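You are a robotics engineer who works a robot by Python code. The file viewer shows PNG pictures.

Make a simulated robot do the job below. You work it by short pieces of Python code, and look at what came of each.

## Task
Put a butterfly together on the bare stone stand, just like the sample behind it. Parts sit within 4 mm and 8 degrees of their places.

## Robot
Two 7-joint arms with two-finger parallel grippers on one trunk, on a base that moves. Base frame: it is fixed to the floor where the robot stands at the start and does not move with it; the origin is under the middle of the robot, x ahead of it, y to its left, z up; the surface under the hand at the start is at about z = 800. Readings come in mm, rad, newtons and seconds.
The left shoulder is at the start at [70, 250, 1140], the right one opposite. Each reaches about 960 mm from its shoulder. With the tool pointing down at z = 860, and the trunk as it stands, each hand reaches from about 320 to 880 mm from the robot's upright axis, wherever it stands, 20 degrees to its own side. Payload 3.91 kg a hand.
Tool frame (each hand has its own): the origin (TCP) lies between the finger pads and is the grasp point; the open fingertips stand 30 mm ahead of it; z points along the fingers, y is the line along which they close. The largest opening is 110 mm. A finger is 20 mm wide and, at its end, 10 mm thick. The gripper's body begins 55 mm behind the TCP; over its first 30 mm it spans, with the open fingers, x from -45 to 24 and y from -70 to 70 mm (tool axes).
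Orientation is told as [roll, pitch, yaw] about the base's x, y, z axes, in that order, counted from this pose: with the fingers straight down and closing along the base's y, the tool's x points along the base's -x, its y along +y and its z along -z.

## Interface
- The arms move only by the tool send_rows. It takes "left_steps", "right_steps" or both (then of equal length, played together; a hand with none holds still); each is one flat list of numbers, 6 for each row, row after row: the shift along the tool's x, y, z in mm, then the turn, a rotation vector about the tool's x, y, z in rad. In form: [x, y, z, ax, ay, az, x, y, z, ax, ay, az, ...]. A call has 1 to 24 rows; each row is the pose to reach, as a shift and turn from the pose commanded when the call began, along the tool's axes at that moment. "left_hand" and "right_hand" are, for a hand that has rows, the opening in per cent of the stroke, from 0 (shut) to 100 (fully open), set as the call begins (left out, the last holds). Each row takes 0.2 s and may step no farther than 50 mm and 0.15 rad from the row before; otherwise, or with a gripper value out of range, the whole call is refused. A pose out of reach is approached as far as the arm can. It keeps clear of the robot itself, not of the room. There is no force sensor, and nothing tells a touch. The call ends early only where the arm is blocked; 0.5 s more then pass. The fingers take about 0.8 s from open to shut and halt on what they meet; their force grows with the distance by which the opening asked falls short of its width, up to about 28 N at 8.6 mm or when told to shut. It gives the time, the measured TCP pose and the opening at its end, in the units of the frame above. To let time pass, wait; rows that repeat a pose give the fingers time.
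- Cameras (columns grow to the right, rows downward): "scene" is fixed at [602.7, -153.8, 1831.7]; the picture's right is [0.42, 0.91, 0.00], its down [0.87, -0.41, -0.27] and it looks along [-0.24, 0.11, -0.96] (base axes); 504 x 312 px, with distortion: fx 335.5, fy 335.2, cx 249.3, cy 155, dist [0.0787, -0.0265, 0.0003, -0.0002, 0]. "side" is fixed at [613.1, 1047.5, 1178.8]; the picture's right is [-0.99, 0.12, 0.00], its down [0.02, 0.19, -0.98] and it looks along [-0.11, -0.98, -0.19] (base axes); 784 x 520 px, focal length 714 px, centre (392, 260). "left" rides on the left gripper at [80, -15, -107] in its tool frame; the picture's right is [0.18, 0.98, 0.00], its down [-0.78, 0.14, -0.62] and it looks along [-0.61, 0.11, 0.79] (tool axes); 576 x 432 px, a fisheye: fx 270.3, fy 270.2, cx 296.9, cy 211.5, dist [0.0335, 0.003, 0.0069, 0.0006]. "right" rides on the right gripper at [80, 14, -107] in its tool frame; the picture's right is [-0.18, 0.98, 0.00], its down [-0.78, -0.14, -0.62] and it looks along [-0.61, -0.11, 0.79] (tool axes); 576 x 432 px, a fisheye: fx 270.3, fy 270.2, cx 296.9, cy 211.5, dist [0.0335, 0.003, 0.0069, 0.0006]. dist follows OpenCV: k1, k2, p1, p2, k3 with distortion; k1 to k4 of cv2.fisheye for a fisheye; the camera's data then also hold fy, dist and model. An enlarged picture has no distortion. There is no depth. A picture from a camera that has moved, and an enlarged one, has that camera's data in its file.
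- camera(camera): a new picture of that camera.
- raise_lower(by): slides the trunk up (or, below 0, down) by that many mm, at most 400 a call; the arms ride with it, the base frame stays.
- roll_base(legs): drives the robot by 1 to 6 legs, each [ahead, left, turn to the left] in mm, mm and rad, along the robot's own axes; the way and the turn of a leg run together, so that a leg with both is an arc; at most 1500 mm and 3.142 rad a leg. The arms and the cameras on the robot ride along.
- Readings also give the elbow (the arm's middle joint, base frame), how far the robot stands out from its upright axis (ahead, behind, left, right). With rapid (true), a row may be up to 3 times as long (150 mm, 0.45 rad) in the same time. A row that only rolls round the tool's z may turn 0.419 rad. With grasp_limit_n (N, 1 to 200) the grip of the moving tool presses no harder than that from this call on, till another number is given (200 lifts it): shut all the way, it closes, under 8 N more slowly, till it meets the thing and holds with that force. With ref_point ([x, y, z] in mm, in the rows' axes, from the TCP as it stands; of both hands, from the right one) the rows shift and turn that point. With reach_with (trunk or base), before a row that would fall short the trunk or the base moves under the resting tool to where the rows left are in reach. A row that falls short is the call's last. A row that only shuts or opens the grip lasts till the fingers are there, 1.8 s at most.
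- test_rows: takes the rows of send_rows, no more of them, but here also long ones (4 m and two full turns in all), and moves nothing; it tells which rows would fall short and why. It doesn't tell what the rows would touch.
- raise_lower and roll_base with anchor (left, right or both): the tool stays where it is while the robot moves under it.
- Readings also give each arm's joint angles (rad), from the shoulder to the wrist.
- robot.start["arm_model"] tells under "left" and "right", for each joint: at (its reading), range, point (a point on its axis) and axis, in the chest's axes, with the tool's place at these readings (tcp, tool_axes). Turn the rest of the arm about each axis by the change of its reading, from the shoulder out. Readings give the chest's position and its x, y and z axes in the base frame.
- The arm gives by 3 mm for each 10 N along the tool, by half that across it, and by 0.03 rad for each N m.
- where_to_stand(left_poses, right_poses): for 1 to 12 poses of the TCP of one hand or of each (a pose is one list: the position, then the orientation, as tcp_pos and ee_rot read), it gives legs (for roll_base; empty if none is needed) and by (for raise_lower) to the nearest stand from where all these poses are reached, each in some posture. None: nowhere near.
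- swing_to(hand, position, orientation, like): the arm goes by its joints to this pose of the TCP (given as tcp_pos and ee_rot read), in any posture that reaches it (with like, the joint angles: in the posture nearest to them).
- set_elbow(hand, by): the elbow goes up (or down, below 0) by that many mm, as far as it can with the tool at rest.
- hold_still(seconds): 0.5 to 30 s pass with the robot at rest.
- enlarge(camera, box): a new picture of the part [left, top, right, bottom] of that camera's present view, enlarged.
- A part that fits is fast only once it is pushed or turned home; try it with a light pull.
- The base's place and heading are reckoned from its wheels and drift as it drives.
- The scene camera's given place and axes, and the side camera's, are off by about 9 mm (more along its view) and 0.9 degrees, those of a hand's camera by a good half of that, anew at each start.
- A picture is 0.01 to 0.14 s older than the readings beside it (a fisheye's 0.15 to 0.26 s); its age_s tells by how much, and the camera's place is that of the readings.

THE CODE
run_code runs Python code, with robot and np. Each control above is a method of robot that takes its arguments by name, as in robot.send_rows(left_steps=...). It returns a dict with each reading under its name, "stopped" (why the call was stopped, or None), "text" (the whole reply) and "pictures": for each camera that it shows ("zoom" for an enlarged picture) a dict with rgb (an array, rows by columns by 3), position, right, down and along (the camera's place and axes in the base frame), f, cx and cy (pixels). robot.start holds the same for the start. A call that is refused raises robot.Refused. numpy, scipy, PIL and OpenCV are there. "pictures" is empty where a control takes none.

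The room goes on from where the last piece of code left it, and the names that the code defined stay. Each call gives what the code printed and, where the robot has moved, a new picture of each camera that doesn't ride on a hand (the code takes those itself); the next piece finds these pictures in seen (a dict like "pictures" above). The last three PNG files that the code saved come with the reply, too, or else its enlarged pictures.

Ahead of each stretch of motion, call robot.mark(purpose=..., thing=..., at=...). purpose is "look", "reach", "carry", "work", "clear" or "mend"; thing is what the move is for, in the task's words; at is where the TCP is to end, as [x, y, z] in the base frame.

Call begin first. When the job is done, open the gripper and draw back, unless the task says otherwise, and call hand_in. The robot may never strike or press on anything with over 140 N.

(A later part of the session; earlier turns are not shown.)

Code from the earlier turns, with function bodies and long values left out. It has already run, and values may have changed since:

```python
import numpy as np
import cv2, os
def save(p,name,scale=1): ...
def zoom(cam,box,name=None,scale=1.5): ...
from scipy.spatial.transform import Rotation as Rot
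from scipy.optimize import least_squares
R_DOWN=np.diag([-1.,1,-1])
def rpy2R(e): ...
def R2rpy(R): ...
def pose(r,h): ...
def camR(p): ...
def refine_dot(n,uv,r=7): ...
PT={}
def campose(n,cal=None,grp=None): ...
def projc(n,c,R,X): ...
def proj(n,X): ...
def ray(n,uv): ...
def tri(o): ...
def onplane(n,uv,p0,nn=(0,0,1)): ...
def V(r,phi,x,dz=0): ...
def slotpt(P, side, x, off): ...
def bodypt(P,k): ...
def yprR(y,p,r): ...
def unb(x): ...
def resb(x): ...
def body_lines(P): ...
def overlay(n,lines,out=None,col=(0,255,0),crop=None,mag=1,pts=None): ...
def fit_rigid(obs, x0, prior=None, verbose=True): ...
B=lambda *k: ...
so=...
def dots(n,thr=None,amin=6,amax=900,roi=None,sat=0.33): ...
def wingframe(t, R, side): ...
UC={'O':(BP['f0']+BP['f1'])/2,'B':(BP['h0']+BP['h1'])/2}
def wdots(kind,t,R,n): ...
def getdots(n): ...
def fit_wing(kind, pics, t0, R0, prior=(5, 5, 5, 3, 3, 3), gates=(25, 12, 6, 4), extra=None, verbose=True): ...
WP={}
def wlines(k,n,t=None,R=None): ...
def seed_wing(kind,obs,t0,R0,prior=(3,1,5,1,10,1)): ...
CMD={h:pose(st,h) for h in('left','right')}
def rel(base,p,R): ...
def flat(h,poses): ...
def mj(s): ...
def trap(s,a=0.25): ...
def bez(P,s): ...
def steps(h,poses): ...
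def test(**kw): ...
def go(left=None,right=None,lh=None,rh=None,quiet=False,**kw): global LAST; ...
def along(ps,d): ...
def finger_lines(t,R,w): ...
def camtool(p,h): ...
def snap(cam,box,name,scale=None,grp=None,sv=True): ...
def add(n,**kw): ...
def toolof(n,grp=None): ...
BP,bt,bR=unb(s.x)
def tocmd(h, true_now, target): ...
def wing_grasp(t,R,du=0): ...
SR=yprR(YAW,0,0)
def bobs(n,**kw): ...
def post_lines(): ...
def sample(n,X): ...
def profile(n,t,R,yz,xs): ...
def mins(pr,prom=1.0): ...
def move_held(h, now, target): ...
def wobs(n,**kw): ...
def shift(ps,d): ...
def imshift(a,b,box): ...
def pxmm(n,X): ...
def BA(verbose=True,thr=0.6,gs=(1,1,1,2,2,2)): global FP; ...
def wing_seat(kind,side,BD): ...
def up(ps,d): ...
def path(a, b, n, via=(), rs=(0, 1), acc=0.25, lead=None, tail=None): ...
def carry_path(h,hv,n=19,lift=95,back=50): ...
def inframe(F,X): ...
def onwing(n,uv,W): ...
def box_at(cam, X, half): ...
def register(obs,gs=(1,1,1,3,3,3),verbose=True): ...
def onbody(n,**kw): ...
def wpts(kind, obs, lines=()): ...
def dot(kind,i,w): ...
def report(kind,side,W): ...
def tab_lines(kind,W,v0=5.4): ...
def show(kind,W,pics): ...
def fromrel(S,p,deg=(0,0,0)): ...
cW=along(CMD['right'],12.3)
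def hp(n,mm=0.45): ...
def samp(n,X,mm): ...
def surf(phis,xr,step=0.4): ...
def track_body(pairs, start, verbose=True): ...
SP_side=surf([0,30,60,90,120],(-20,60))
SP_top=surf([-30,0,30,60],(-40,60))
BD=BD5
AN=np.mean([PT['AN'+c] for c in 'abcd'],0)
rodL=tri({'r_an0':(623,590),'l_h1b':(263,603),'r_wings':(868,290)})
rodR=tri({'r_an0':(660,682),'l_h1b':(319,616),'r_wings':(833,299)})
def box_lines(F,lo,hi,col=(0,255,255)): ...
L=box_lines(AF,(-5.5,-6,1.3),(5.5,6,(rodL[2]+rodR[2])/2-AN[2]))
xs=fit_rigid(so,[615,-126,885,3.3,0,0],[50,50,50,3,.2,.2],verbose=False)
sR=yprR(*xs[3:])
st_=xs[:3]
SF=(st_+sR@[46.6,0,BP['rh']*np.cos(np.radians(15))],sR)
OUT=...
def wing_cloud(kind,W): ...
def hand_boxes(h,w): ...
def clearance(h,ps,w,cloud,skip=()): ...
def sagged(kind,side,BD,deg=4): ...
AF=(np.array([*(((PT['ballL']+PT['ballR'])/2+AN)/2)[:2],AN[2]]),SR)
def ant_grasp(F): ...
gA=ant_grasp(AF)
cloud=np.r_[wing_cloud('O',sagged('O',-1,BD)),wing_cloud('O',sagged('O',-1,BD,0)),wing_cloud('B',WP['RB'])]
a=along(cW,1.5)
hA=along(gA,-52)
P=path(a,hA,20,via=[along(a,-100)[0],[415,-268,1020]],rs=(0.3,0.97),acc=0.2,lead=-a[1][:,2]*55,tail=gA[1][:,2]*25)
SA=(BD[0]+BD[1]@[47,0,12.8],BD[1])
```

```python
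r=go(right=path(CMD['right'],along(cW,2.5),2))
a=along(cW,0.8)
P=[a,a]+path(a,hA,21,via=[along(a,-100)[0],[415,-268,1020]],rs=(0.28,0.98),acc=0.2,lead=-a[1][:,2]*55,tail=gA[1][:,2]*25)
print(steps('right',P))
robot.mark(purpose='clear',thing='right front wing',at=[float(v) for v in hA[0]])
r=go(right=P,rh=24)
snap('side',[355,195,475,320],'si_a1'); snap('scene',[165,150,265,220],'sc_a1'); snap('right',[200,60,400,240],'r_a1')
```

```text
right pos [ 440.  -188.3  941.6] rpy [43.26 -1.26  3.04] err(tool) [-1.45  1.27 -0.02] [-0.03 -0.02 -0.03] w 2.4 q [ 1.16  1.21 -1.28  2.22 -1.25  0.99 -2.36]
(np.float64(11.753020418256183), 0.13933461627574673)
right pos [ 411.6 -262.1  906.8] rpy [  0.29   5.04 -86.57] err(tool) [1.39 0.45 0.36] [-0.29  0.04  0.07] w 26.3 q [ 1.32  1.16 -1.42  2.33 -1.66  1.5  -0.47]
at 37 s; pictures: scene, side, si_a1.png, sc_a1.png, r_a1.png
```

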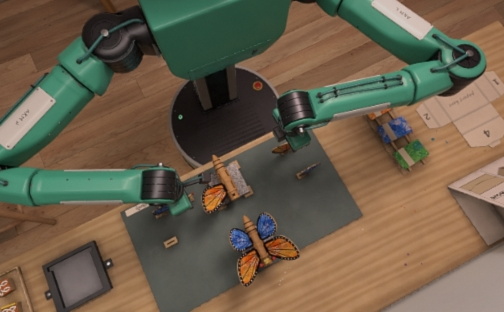

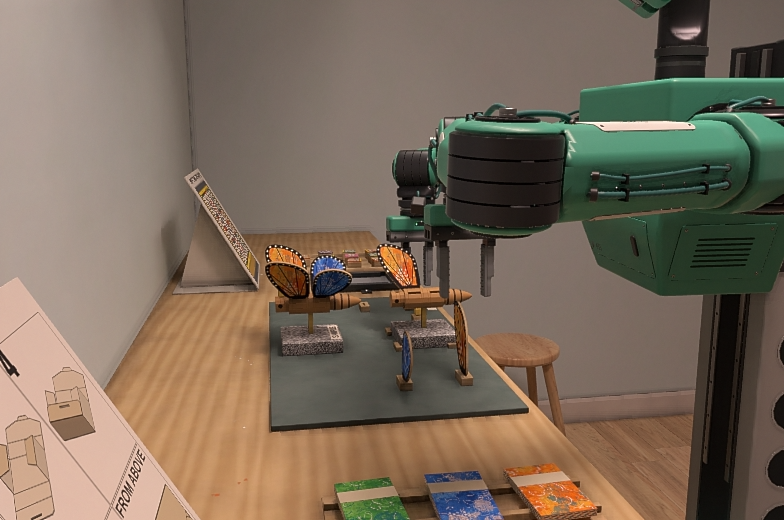

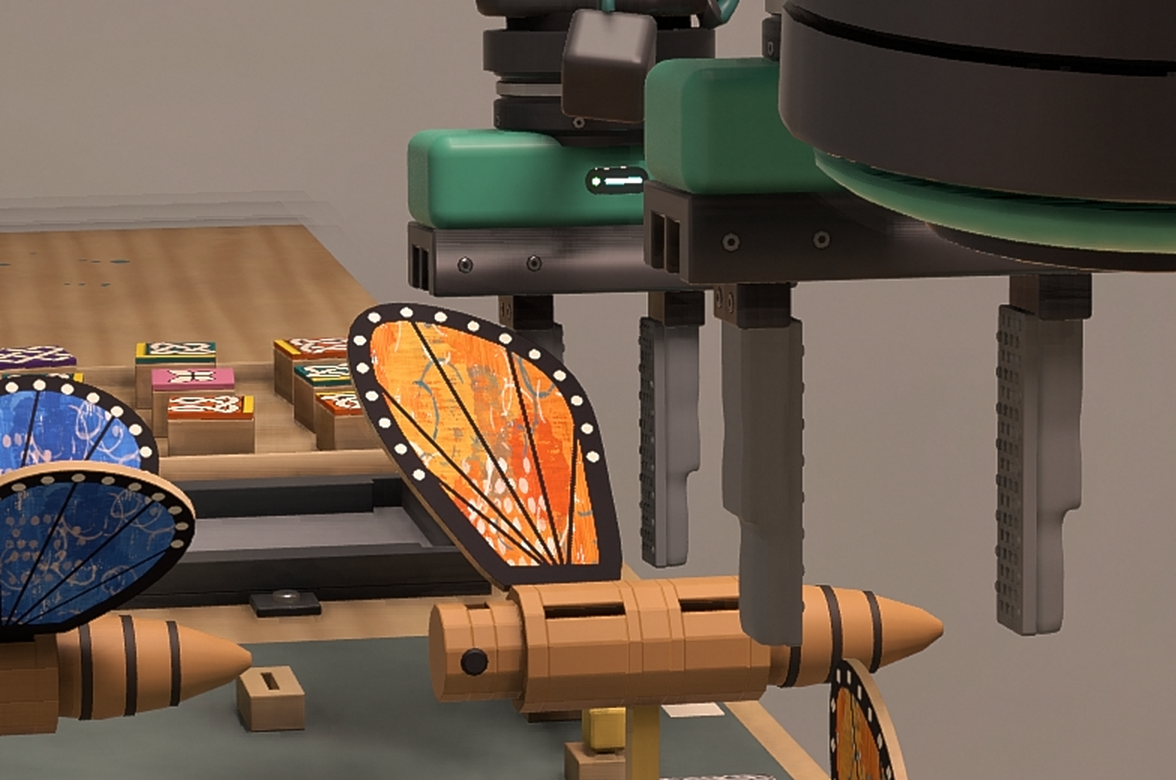

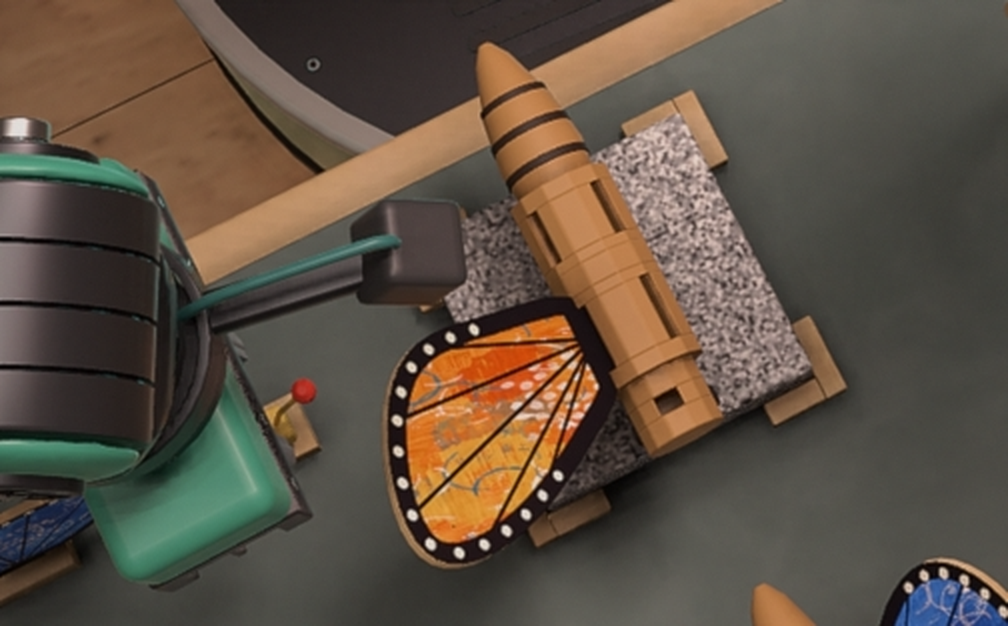

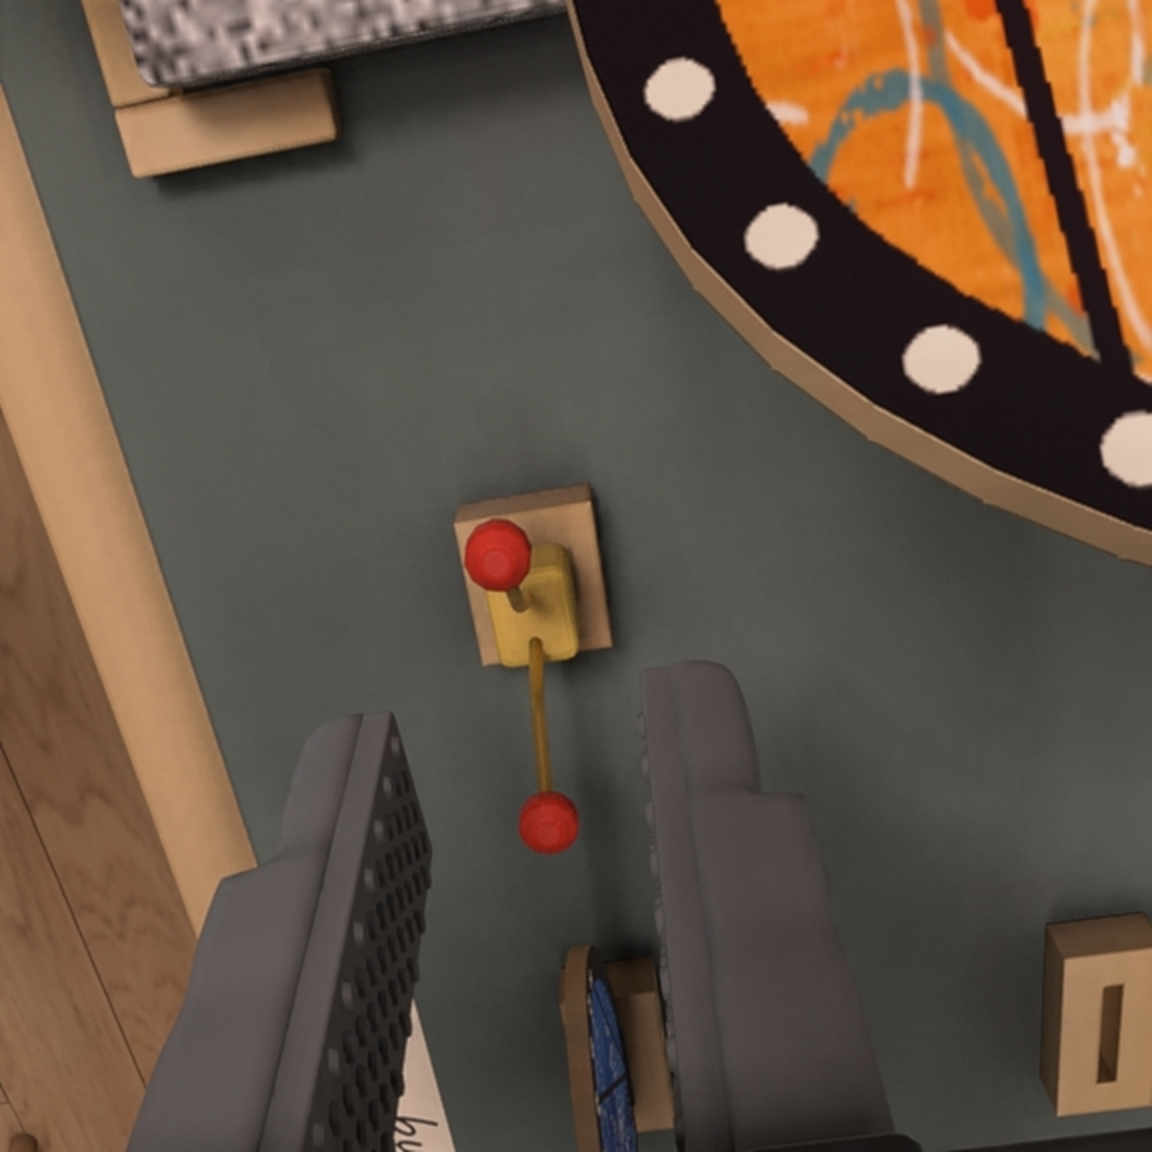

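```python
snap('side',[365,232,475,318],'si_a1b',sv=False); snap('scene',[195,165,257,216],'sc_a1b',sv=False)
BD=track_body([('si_b1','si_a1b',SP_side),('sc_b1','sc_a1b',SP_top)],BD)
def seedfit(kind,side,pics):
    best=None
    for sag in(0,2,4,6):
        for lean in(0,2,4):
            W=sagged(kind,side,BD,sag); p=W[0]+W[1]@[0,0,11]; R=W[1]@Rot.from_rotvec([0,np.radians(lean*(1 if kind=='O' else -1)),0]).as_matrix(); W=(p-R@[0,0,11],R)
            c=0
            for n in pics:
                D=getdots(n); q=proj(n,wdots(kind,*W,n)); c+=np.minimum(np.linalg.norm(q[:,None]-D[None],axis=2).min(1),20).sum()
            if best is None or c<best[0]: best=(c,W)
    return fit_wing(kind,pics,*best[1],prior=(1,1,2,3,3,3),gates=(16,8,5))[:2]
FIN={}
FIN['RO']=seedfit('O',-1,['si_a1b','sc_a1b']); report('O',-1,FIN['RO'])
register(wobs('r_a1',ballL=(498,555),ballR=(549,822),ANb=(454,522),ANc=(592,500),ANd=(611,646),ANa=(483,666),B1=(134,178),B1b=(0,0),ROb=(1062,958),ROa=(1058,1115))[:7]+wobs('r_a1',ROb=(1062,958),ROa=(1058,1115)))
c,Rc=campose('r_a1')
L=box_lines((c,Rc),(-13,-13,-26),(13,13,0))+[np.array([c])]
for n in('si_a1','sc_a1'): overlay(n,L)
T=toolof('r_a1'); e=rel(T,*gA); print('grasp in tool',e[:3],np.degrees(e[3:]))
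cl=wing_cloud('O',FIN['RO']); cg=c+gA[0]-T[0]; q=(cl-cg)@Rc
print('camera housing clearance at grasp',np.linalg.norm(np.maximum(np.maximum(np.array([-15,-15,-28])-q,q-np.array([15,15,3])),0),axis=1).min())
```

```text
body [ 418.09 -136.39  882.07] [3.97 0.28 3.1 ]
O t [ 437.69 -134.75  882.4 ] ypr [ 3.26 -0.74 46.42] dx [ 0.72  0.49  0.1   1.32 -1.21  0.24]
    si_a1b 16 mean [-1.65  0.15] rms 1.71
    sc_a1b 16 mean [-0.33 -1.82] rms 1.88
origin [0.72 0.49 0.1 ] deg [ 1.32 -1.21  0.24] tip corners [array([-10.34,   0.33,   5.27]), array([11.55,  0.41,  5.73])]
reg [ 0.44  1.66 -0.08  2.58  1.31  8.22] [(1.0, -1.0), (0.0, 1.0), (-0.0, 1.0), (-3.0, 0.0), (1.0, -0.0), (0.0, -1.0), (-0.0, 1.0), (2.0, 4.0), (-1.0, -4.0)]
grasp in tool [-2.17 -1.08 52.9 ] [ 0.26 -0.28  0.46]
camera housing clearance at grasp 17.099156555516576
at 37 s; pictures: ov_si_a1.png, ov_sc_a1.png
```

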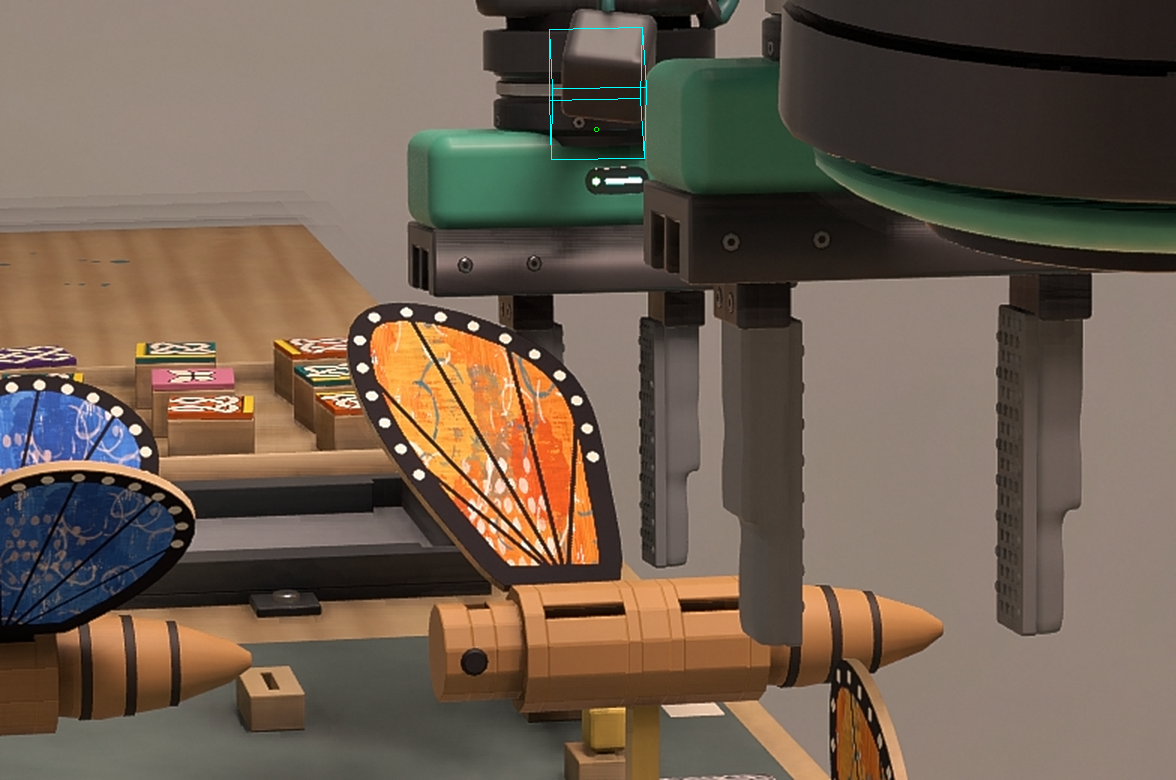

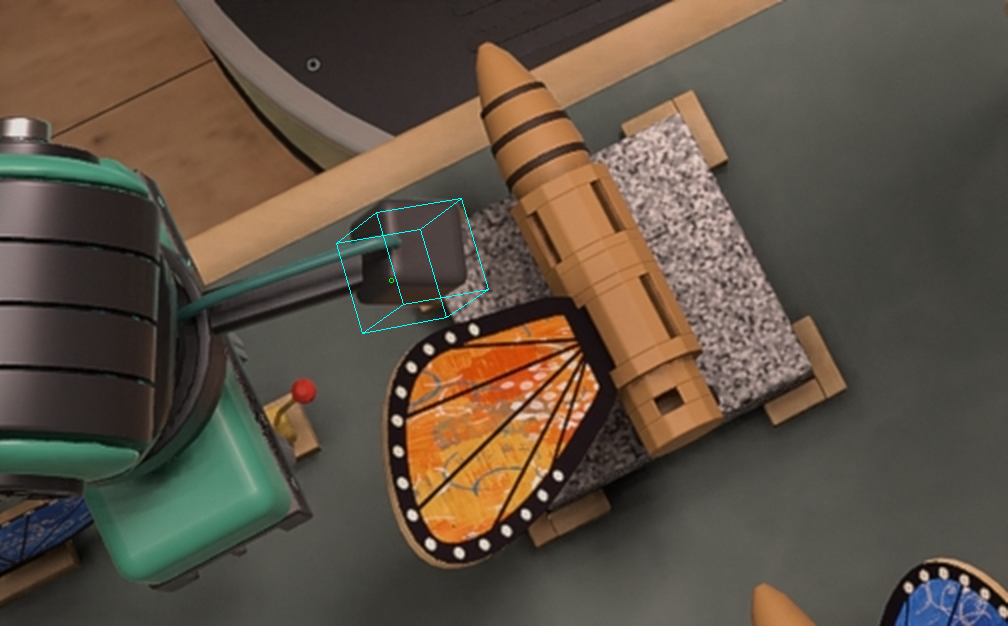

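```python
tg=tocmd('right',T,gA)
robot.mark(purpose='reach',thing='antenna piece',at=[float(v) for v in tg[0]])
r=go(right=path(CMD['right'],tg,5),rh=20)
r=go(right=[CMD['right']],rh=0)
snap('right',[215,110,385,240],'r_a2'); snap('side',[385,280,445,326],'si_a2')
```

```text
right pos [ 410.1 -260.5  855.2] rpy [ -0.17   4.7  -86.97] err(tool) [ 0.49 -0.14 -1.  ] [-0.13 -0.02  0.01] w 22.3 q [ 1.22  1.14 -1.48  2.3  -1.79  1.43 -0.46]
right pos [ 410.9 -260.2  856.2] rpy [ -0.11   4.64 -87.09] err(tool) [ 0.83  0.67 -1.98] [-0.2  -0.08  0.13] w 11.1 q [ 1.22  1.14 -1.47  2.3  -1.79  1.43 -0.47]
at 39 s; pictures: scene, side, r_a2.png, si_a2.png
```

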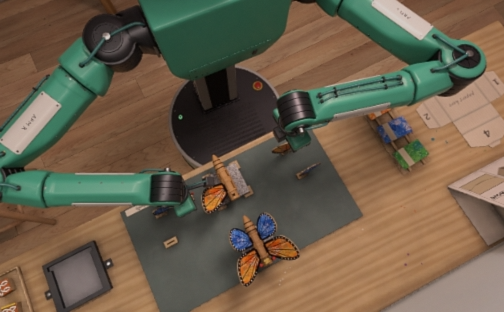

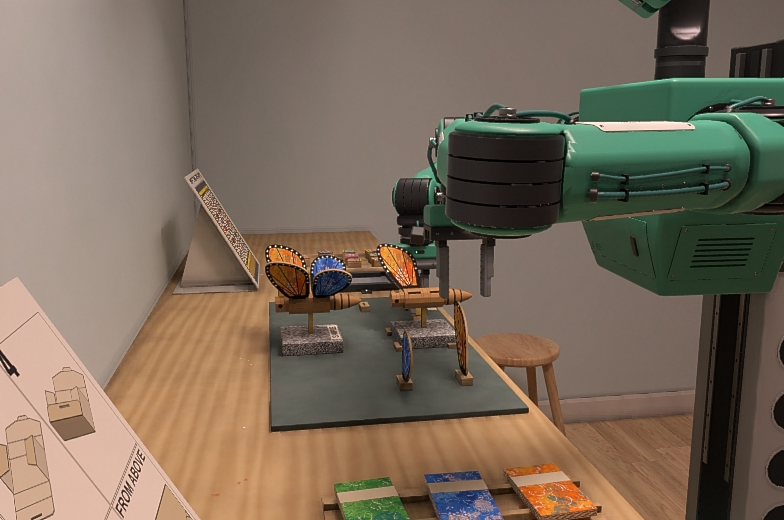

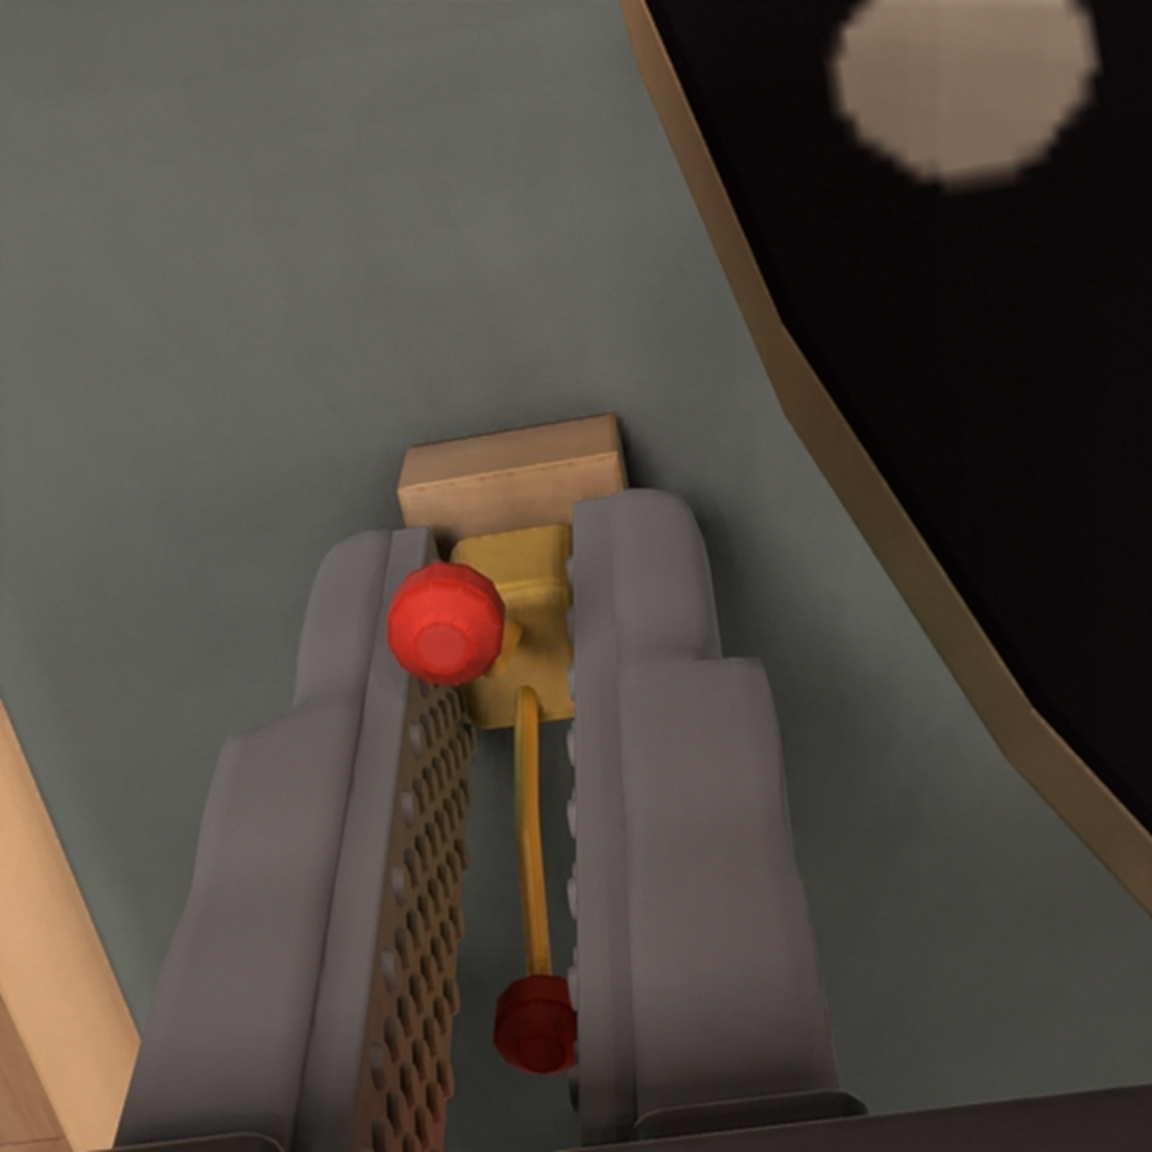

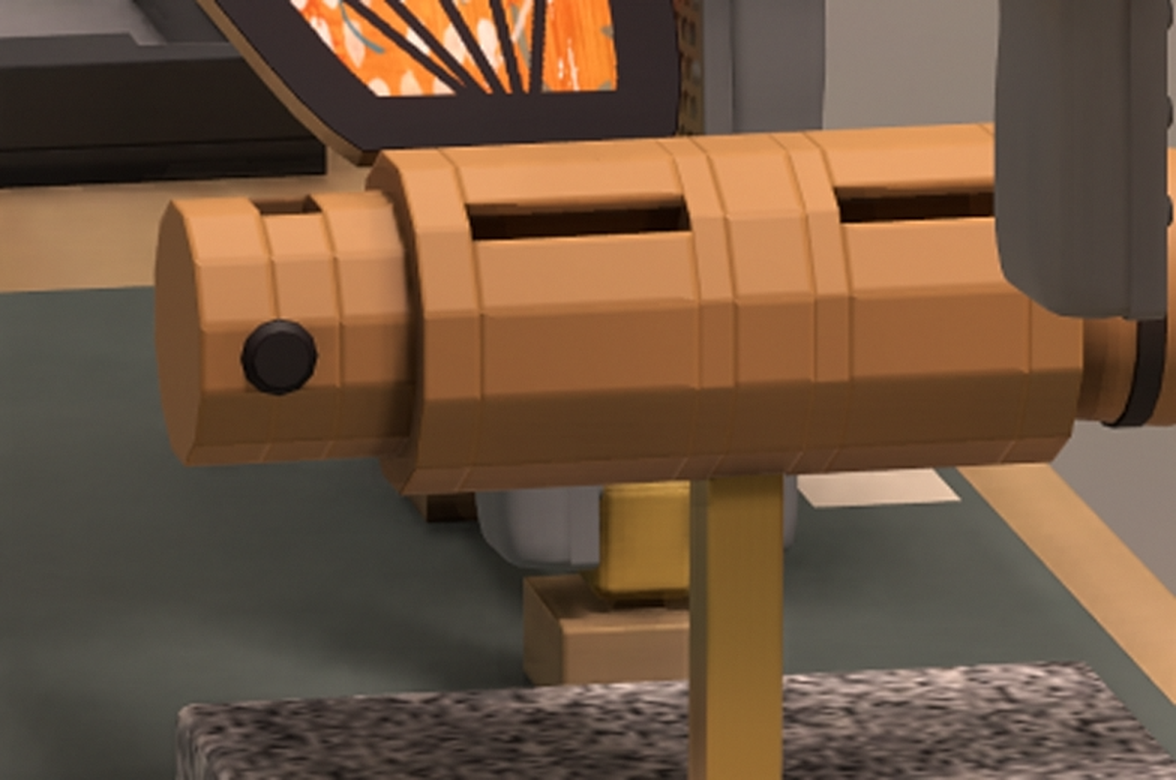

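```python
overlay('si_a2',finger_lines(*gA,11.1)+box_lines(AF,(-5.6,-6.5,1.3),(5.6,6.5,15.1))+[(np.array([PT['AN'+c] for c in 'abcda']),(255,0,255))])
register(wobs('r_a2',ANb=(398,489),ANc=(619,451),ballL=(447,623),ballR=(545,1024)),gs=(1,1,1,1.5,1.5,1.5))
T2=toolof('r_a2'); print(inframe(AF,T2[0]+30*T2[1][:,2]), np.degrees(rel(gA,*T2)[3:]))
for u in [(572,563),(598,563)]:
    print(inframe(AF,onplane('si_a2',u,AF[0]+AF[1]@[0,11,0],AF[1][:,1])))
print(inframe(AF,onplane('si_a2',(650,594),AF[0]+AF[1]@[0,6,0],AF[1][:,1])))
```

```text
reg [ 0.24  1.02 -1.62 -0.64  2.92  0.27] [(-5.0, 0.0), (-7.0, 2.0), (6.0, -7.0), (4.0, 0.0)]
[-0.02  0.44  6.17] [ 0.25 -0.16  0.45]
[ 9.13 11.    7.55]
[ 6.16 11.    7.41]
[-0.86  6.    2.14]
at 39 s; pictures: ov_si_a2.png
```

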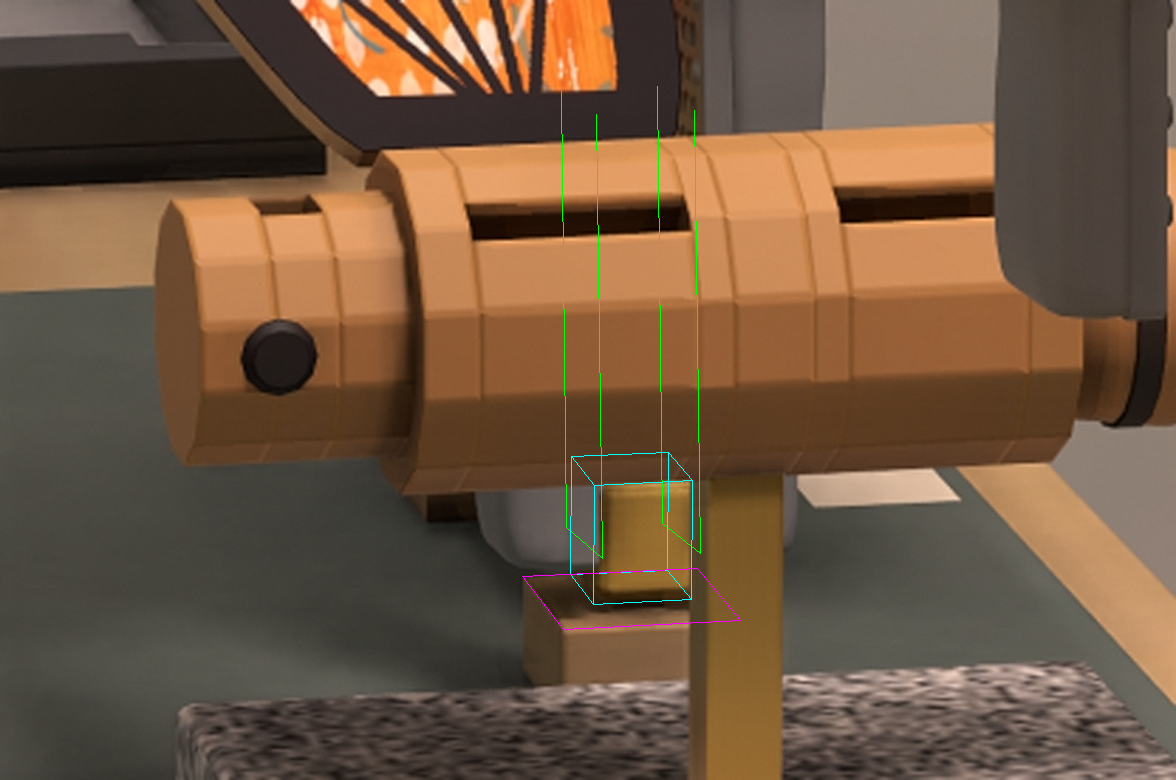

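```python
def ant_seat(BD): return BD[0]+BD[1]@[47,0,12.8],BD[1]
SA=ant_seat(BD)
A1=up(SA,19)
hv=move_held('right',AF,A1)
a=CMD['right']
P=path(a,hv,14,via=[[398,-266,985],[385,-190,1000],[455,-141,1000]],rs=(0.2,0.9),acc=0.25,lead=np.array([0,0,22.]))
print(steps('right',P))
cloud=np.r_[wing_cloud('O',FIN['RO']),wing_cloud('B',WP['RB']),BD[0]+surf([-60,-30,0,30,60],(-40,60),2)[::3]@BD[1].T]
apts=inframe(a,AF[0]+np.array([[0,0,-10],[0,0,0],[0,18,42.7],[0,-18,42.7],[0,8,28],[0,-8,28]])@AF[1].T)
for p in P: print(p[0],clearance('right',p,11,cloud,skip=('cam',)),clearance('right',p,11,cloud),round(np.linalg.norm((p[0]+apts@p[1].T)[:,None]-cloud[None],axis=2).min()-4,1))
print(np.degrees(R2rpy(hv[1])))
```

```text
(np.float64(24.562541439135536), 0.006841336746239943)
[ 410.26 -260.9   857.67] ('body', 19.0) ('cam', 6.4) 20.1
[ 410.26 -260.9   868.22] ('body', 22.6) ('cam', 14.0) 21.2
[ 409.15 -261.11  885.73] ('body', 21.3) ('body', 21.3) 26.6
[ 406.26 -259.39  909.2 ] ('body', 17.8) ('body', 17.8) 40.2
[ 403.5  -253.34  932.84] ('body', 27.6) ('body', 27.6) 37.0
[ 402.07 -241.87  954.47] ('fing1', 25.1) ('fing1', 25.1) 33.6
[ 403.66 -224.84  972.  ] ('tip1', 15.3) ('tip1', 15.3) 29.1
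[ 409.78 -204.06  983.4 ] ('tip1', 8.9) ('tip1', 8.9) 12.6
[ 420.64 -182.57  987.87] ('tip1', 17.3) ('tip1', 17.3) 11.0
[ 435.21 -163.06  985.27] ('tip1', 28.3) ('tip1', 28.3) 21.9
[ 450.7  -148.41  975.25] ('tip1', 30.4) ('tip1', 30.4) 24.2
[ 460.44 -141.95  962.29] ('tip1', 25.1) ('tip1', 25.1) 15.6
[ 464.18 -140.4   952.59] ('tip1', 19.1) ('tip1', 19.1) 8.5
[ 464.98 -140.26  949.17] ('tip-1', 16.8) ('tip-1', 16.8) 5.0
[ -0.61   7.82 -86.54]
at 39 s; pictures: none, as the robot has not moved
```

```python
P=path(a,hv,15,via=[[394,-268,995],[372,-188,1005],[450,-141,1005]],rs=(0.2,0.9),acc=0.25,lead=np.array([0,0,22.]))
print(steps('right',P),min(clearance('right',p,11,cloud,skip=('cam',))[1] for p in P),[round(np.linalg.norm((p[0]+apts@p[1].T)[:,None]-cloud[None],axis=2).min()-4) for p in P])
robot.mark(purpose='carry',thing='antenna piece to the head',at=[float(v) for v in hv[0]-[0,0,19]])
r=go(right=P)
snap('right',[215,100,385,240],'r_a3'); snap('side',[365,245,475,318],'si_a3'); snap('scene',[205,175,257,209],'sc_a3')
```

```text
(np.float64(24.114567623802568), 0.006385247629823939) 16.8 [20, 21, 25, 38, 41, 38, 38, 26, 17, 21, 27, 25, 14, 8, 5]
right pos [ 465.4 -141.5  949.5] rpy [ -0.52   7.79 -86.75] err(tool) [-1.2   0.34 -0.5 ] [-0.12 -0.03  0.2 ] w 11.0 q [ 1.4   0.78 -1.38  2.15 -1.59  1.57 -0.28]
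at 43 s; pictures: scene, side, r_a3.png, si_a3.png, sc_a3.png
```

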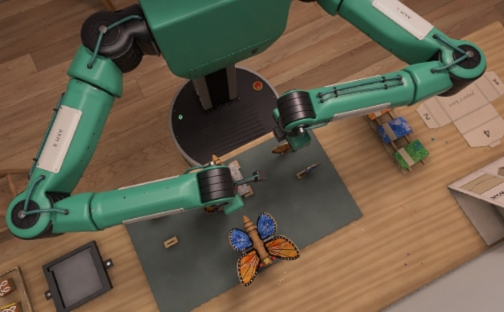

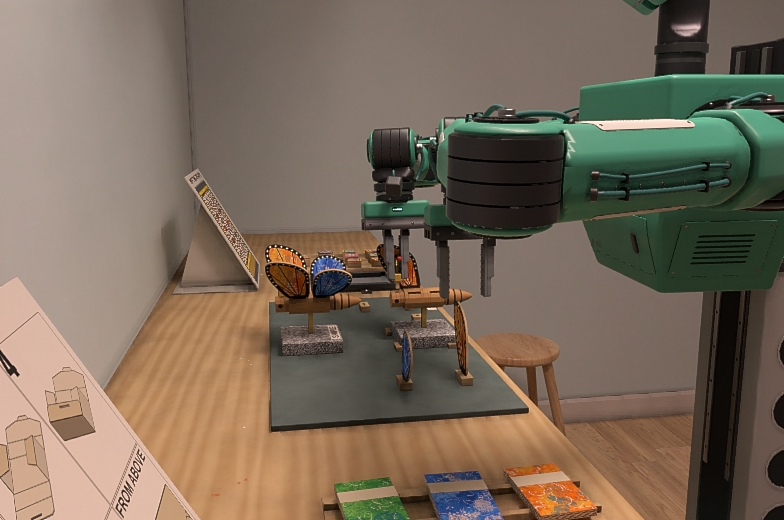

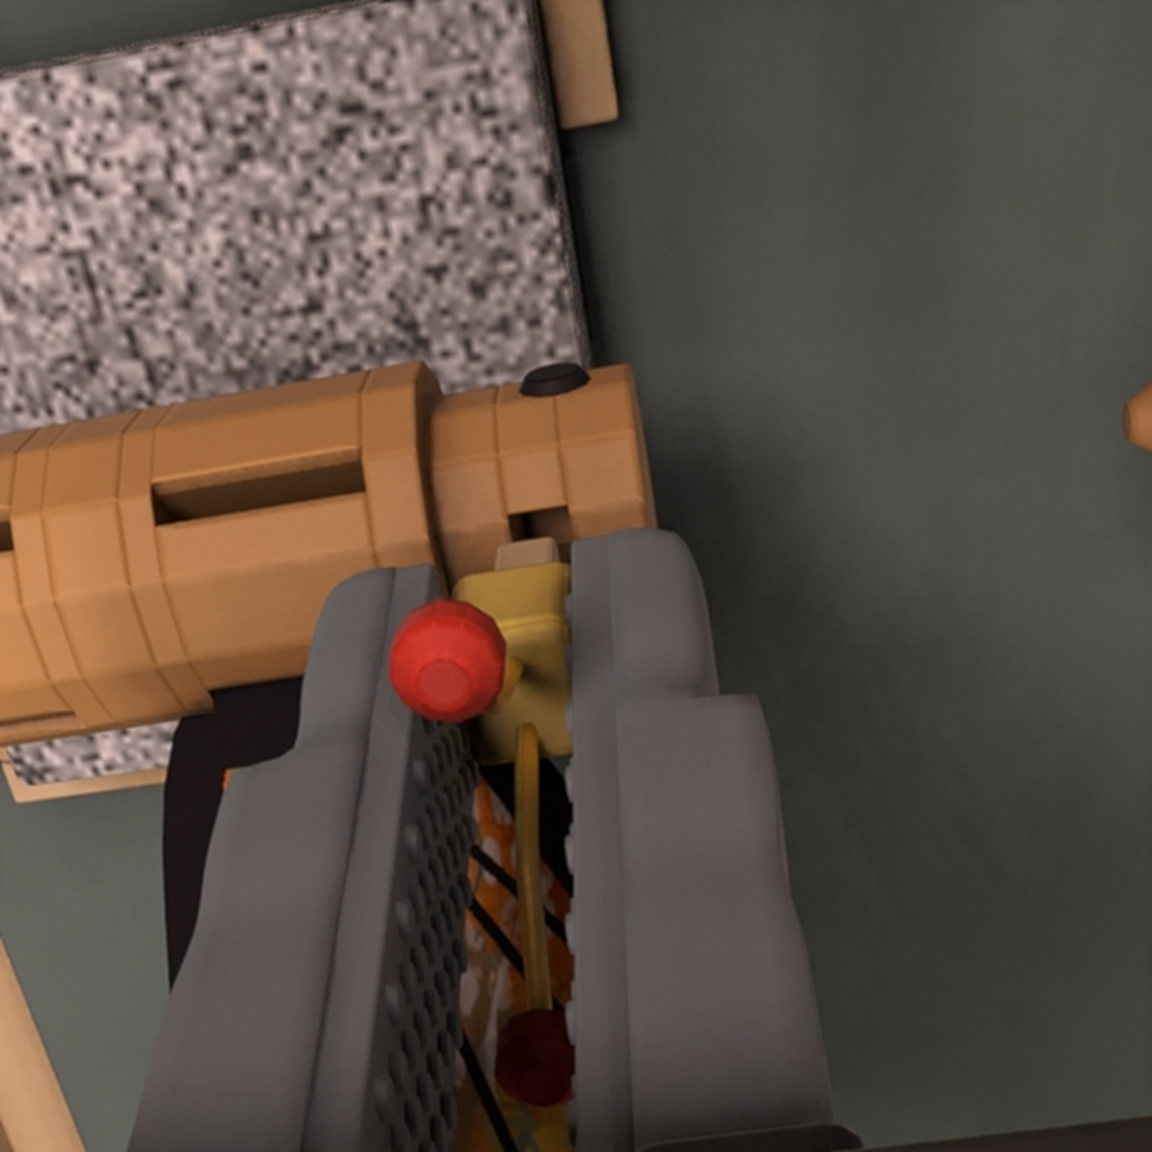

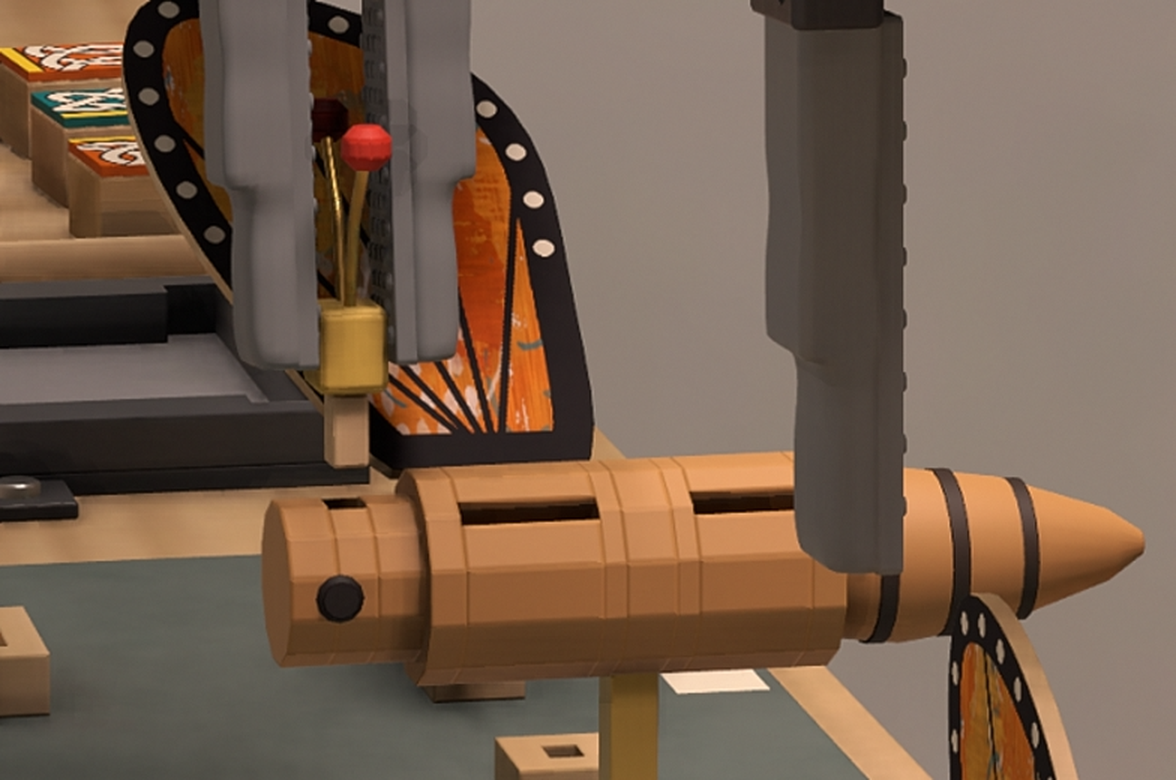

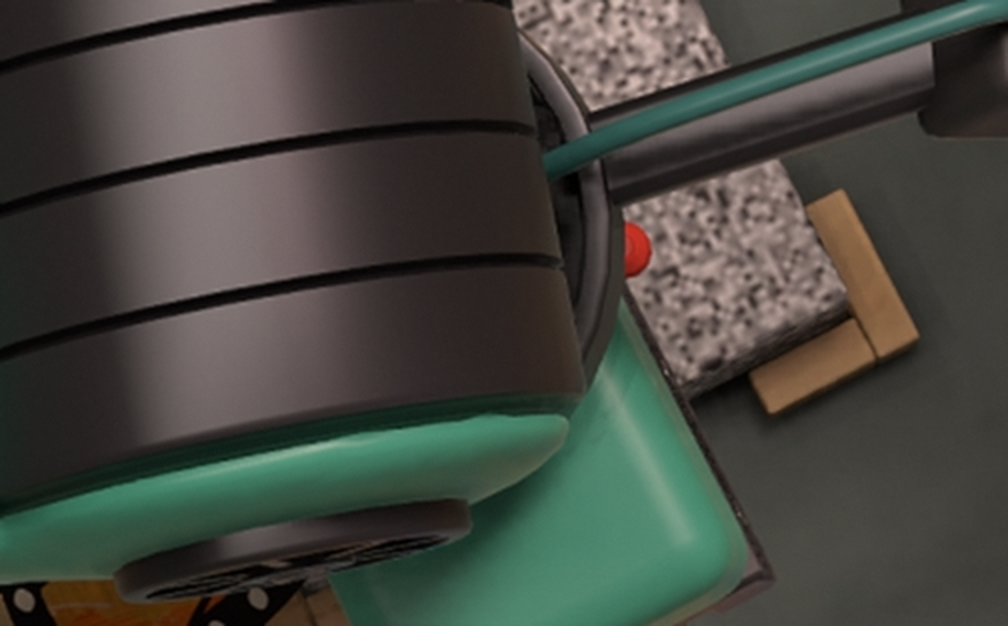

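```python
snap('right',box_at('right',SA[0]+[0,0,4],36),'r_a3z')
register(onbody('r_a3',LF1=(361,460),LF2=(365,491),LF3=(157,526),LF4=(152,485),AHL=(569,505),ATL=(509,514),T_f1_15=(378,559),T_f1_75=(360,397),H_a1_45=(561,446),H_a0_45=(501,455),LH1=(10,519),LH2=(14,550))+wobs('r_a3',B3b=(618,120)))
def fit_ant(obs,F0,prior=(3,3,3,.7,.7,.7)):
    def T(x): return fromrel(F0,x[:3],x[3:6])
    def r(x):
        t,R=T(x); o=[]
        for n,X,uv in obs:
            X=np.array(X,float)
            if X[2]<0: X=np.array([np.sign(X[0])*x[6],X[1],x[7]])
            o.append((proj(n,t+R@X)[0]-uv)/np.hypot(1,0.1*pxmm(n,t)))
        return np.concatenate(o+[x[:6]/np.array(prior)])
    s=least_squares(r,np.r_[np.zeros(6),2.8,-10.3],loss='soft_l1'); print(s.x,s.fun.round(1)); return T(s.x),s.x[6:]
HY=3.85
A2,pg=fit_ant([('r_a3',(0,18.05,42.7),(449,661)),('r_a3',(0,-18.05,42.7),(546,1058)),('r_a3',(-1,HY,-1),(496,546)),('r_a3',(1,HY,-1),(556,538)),('si_a3',(0,18.05,42.7),(367,147)),('si_a3',(1,HY,-1),(334,467)),('si_a3',(-1,HY,-1),(369,465)),('sc_a3',(0,18.05,42.7),(625,249))],A1)
print('peg tip in seat frame',inframe(SA,A2[0]+A2[1]@[0,0,pg[1]]),np.degrees(rel(SA,*A2)[3:]))
def ant_lines(F): return box_lines(F,(-5.6,-6.5,2),(5.6,6.5,15.1))+box_lines(F,(-pg[0],-HY,pg[1]),(pg[0],HY,2),(255,0,255))
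for n in('r_a3z','si_a3'): overlay(n,[BD[0]+l@BD[1].T for l in body_lines(BP)]+ant_lines(A2))
```

```text
reg [-1.41  1.29 -0.23  4.27  0.68  1.  ] [(0.0, -11.0), (2.0, 4.0), (-1.0, 4.0), (-0.0, 0.0), (-1.0, 1.0), (1.0, 2.0), (-3.0, -10.0), (0.0, -2.0), (-2.0, -0.0), (1.0, 0.0), (1.0, -9.0), (1.0, 4.0), (-0.0, -1.0)]
[ -1.23  -0.19  -1.59   0.54  -0.66  -0.24   2.99 -10.51] [ 2.2 -1.   0.1  0.3  0.9  0.4  0.1 -0.4  0.5 -0.2  0.4 -0.3  1.8  0.3 -4.9 -2.3 -0.4 -0.1 -0.5  0.8 -0.9 -0.3]
peg tip in seat frame [-1.11 -0.09  6.91] [ 0.54 -0.66 -0.24]
at 43 s; pictures: r_a3z.png, ov_r_a3z.png, ov_si_a3.png
```

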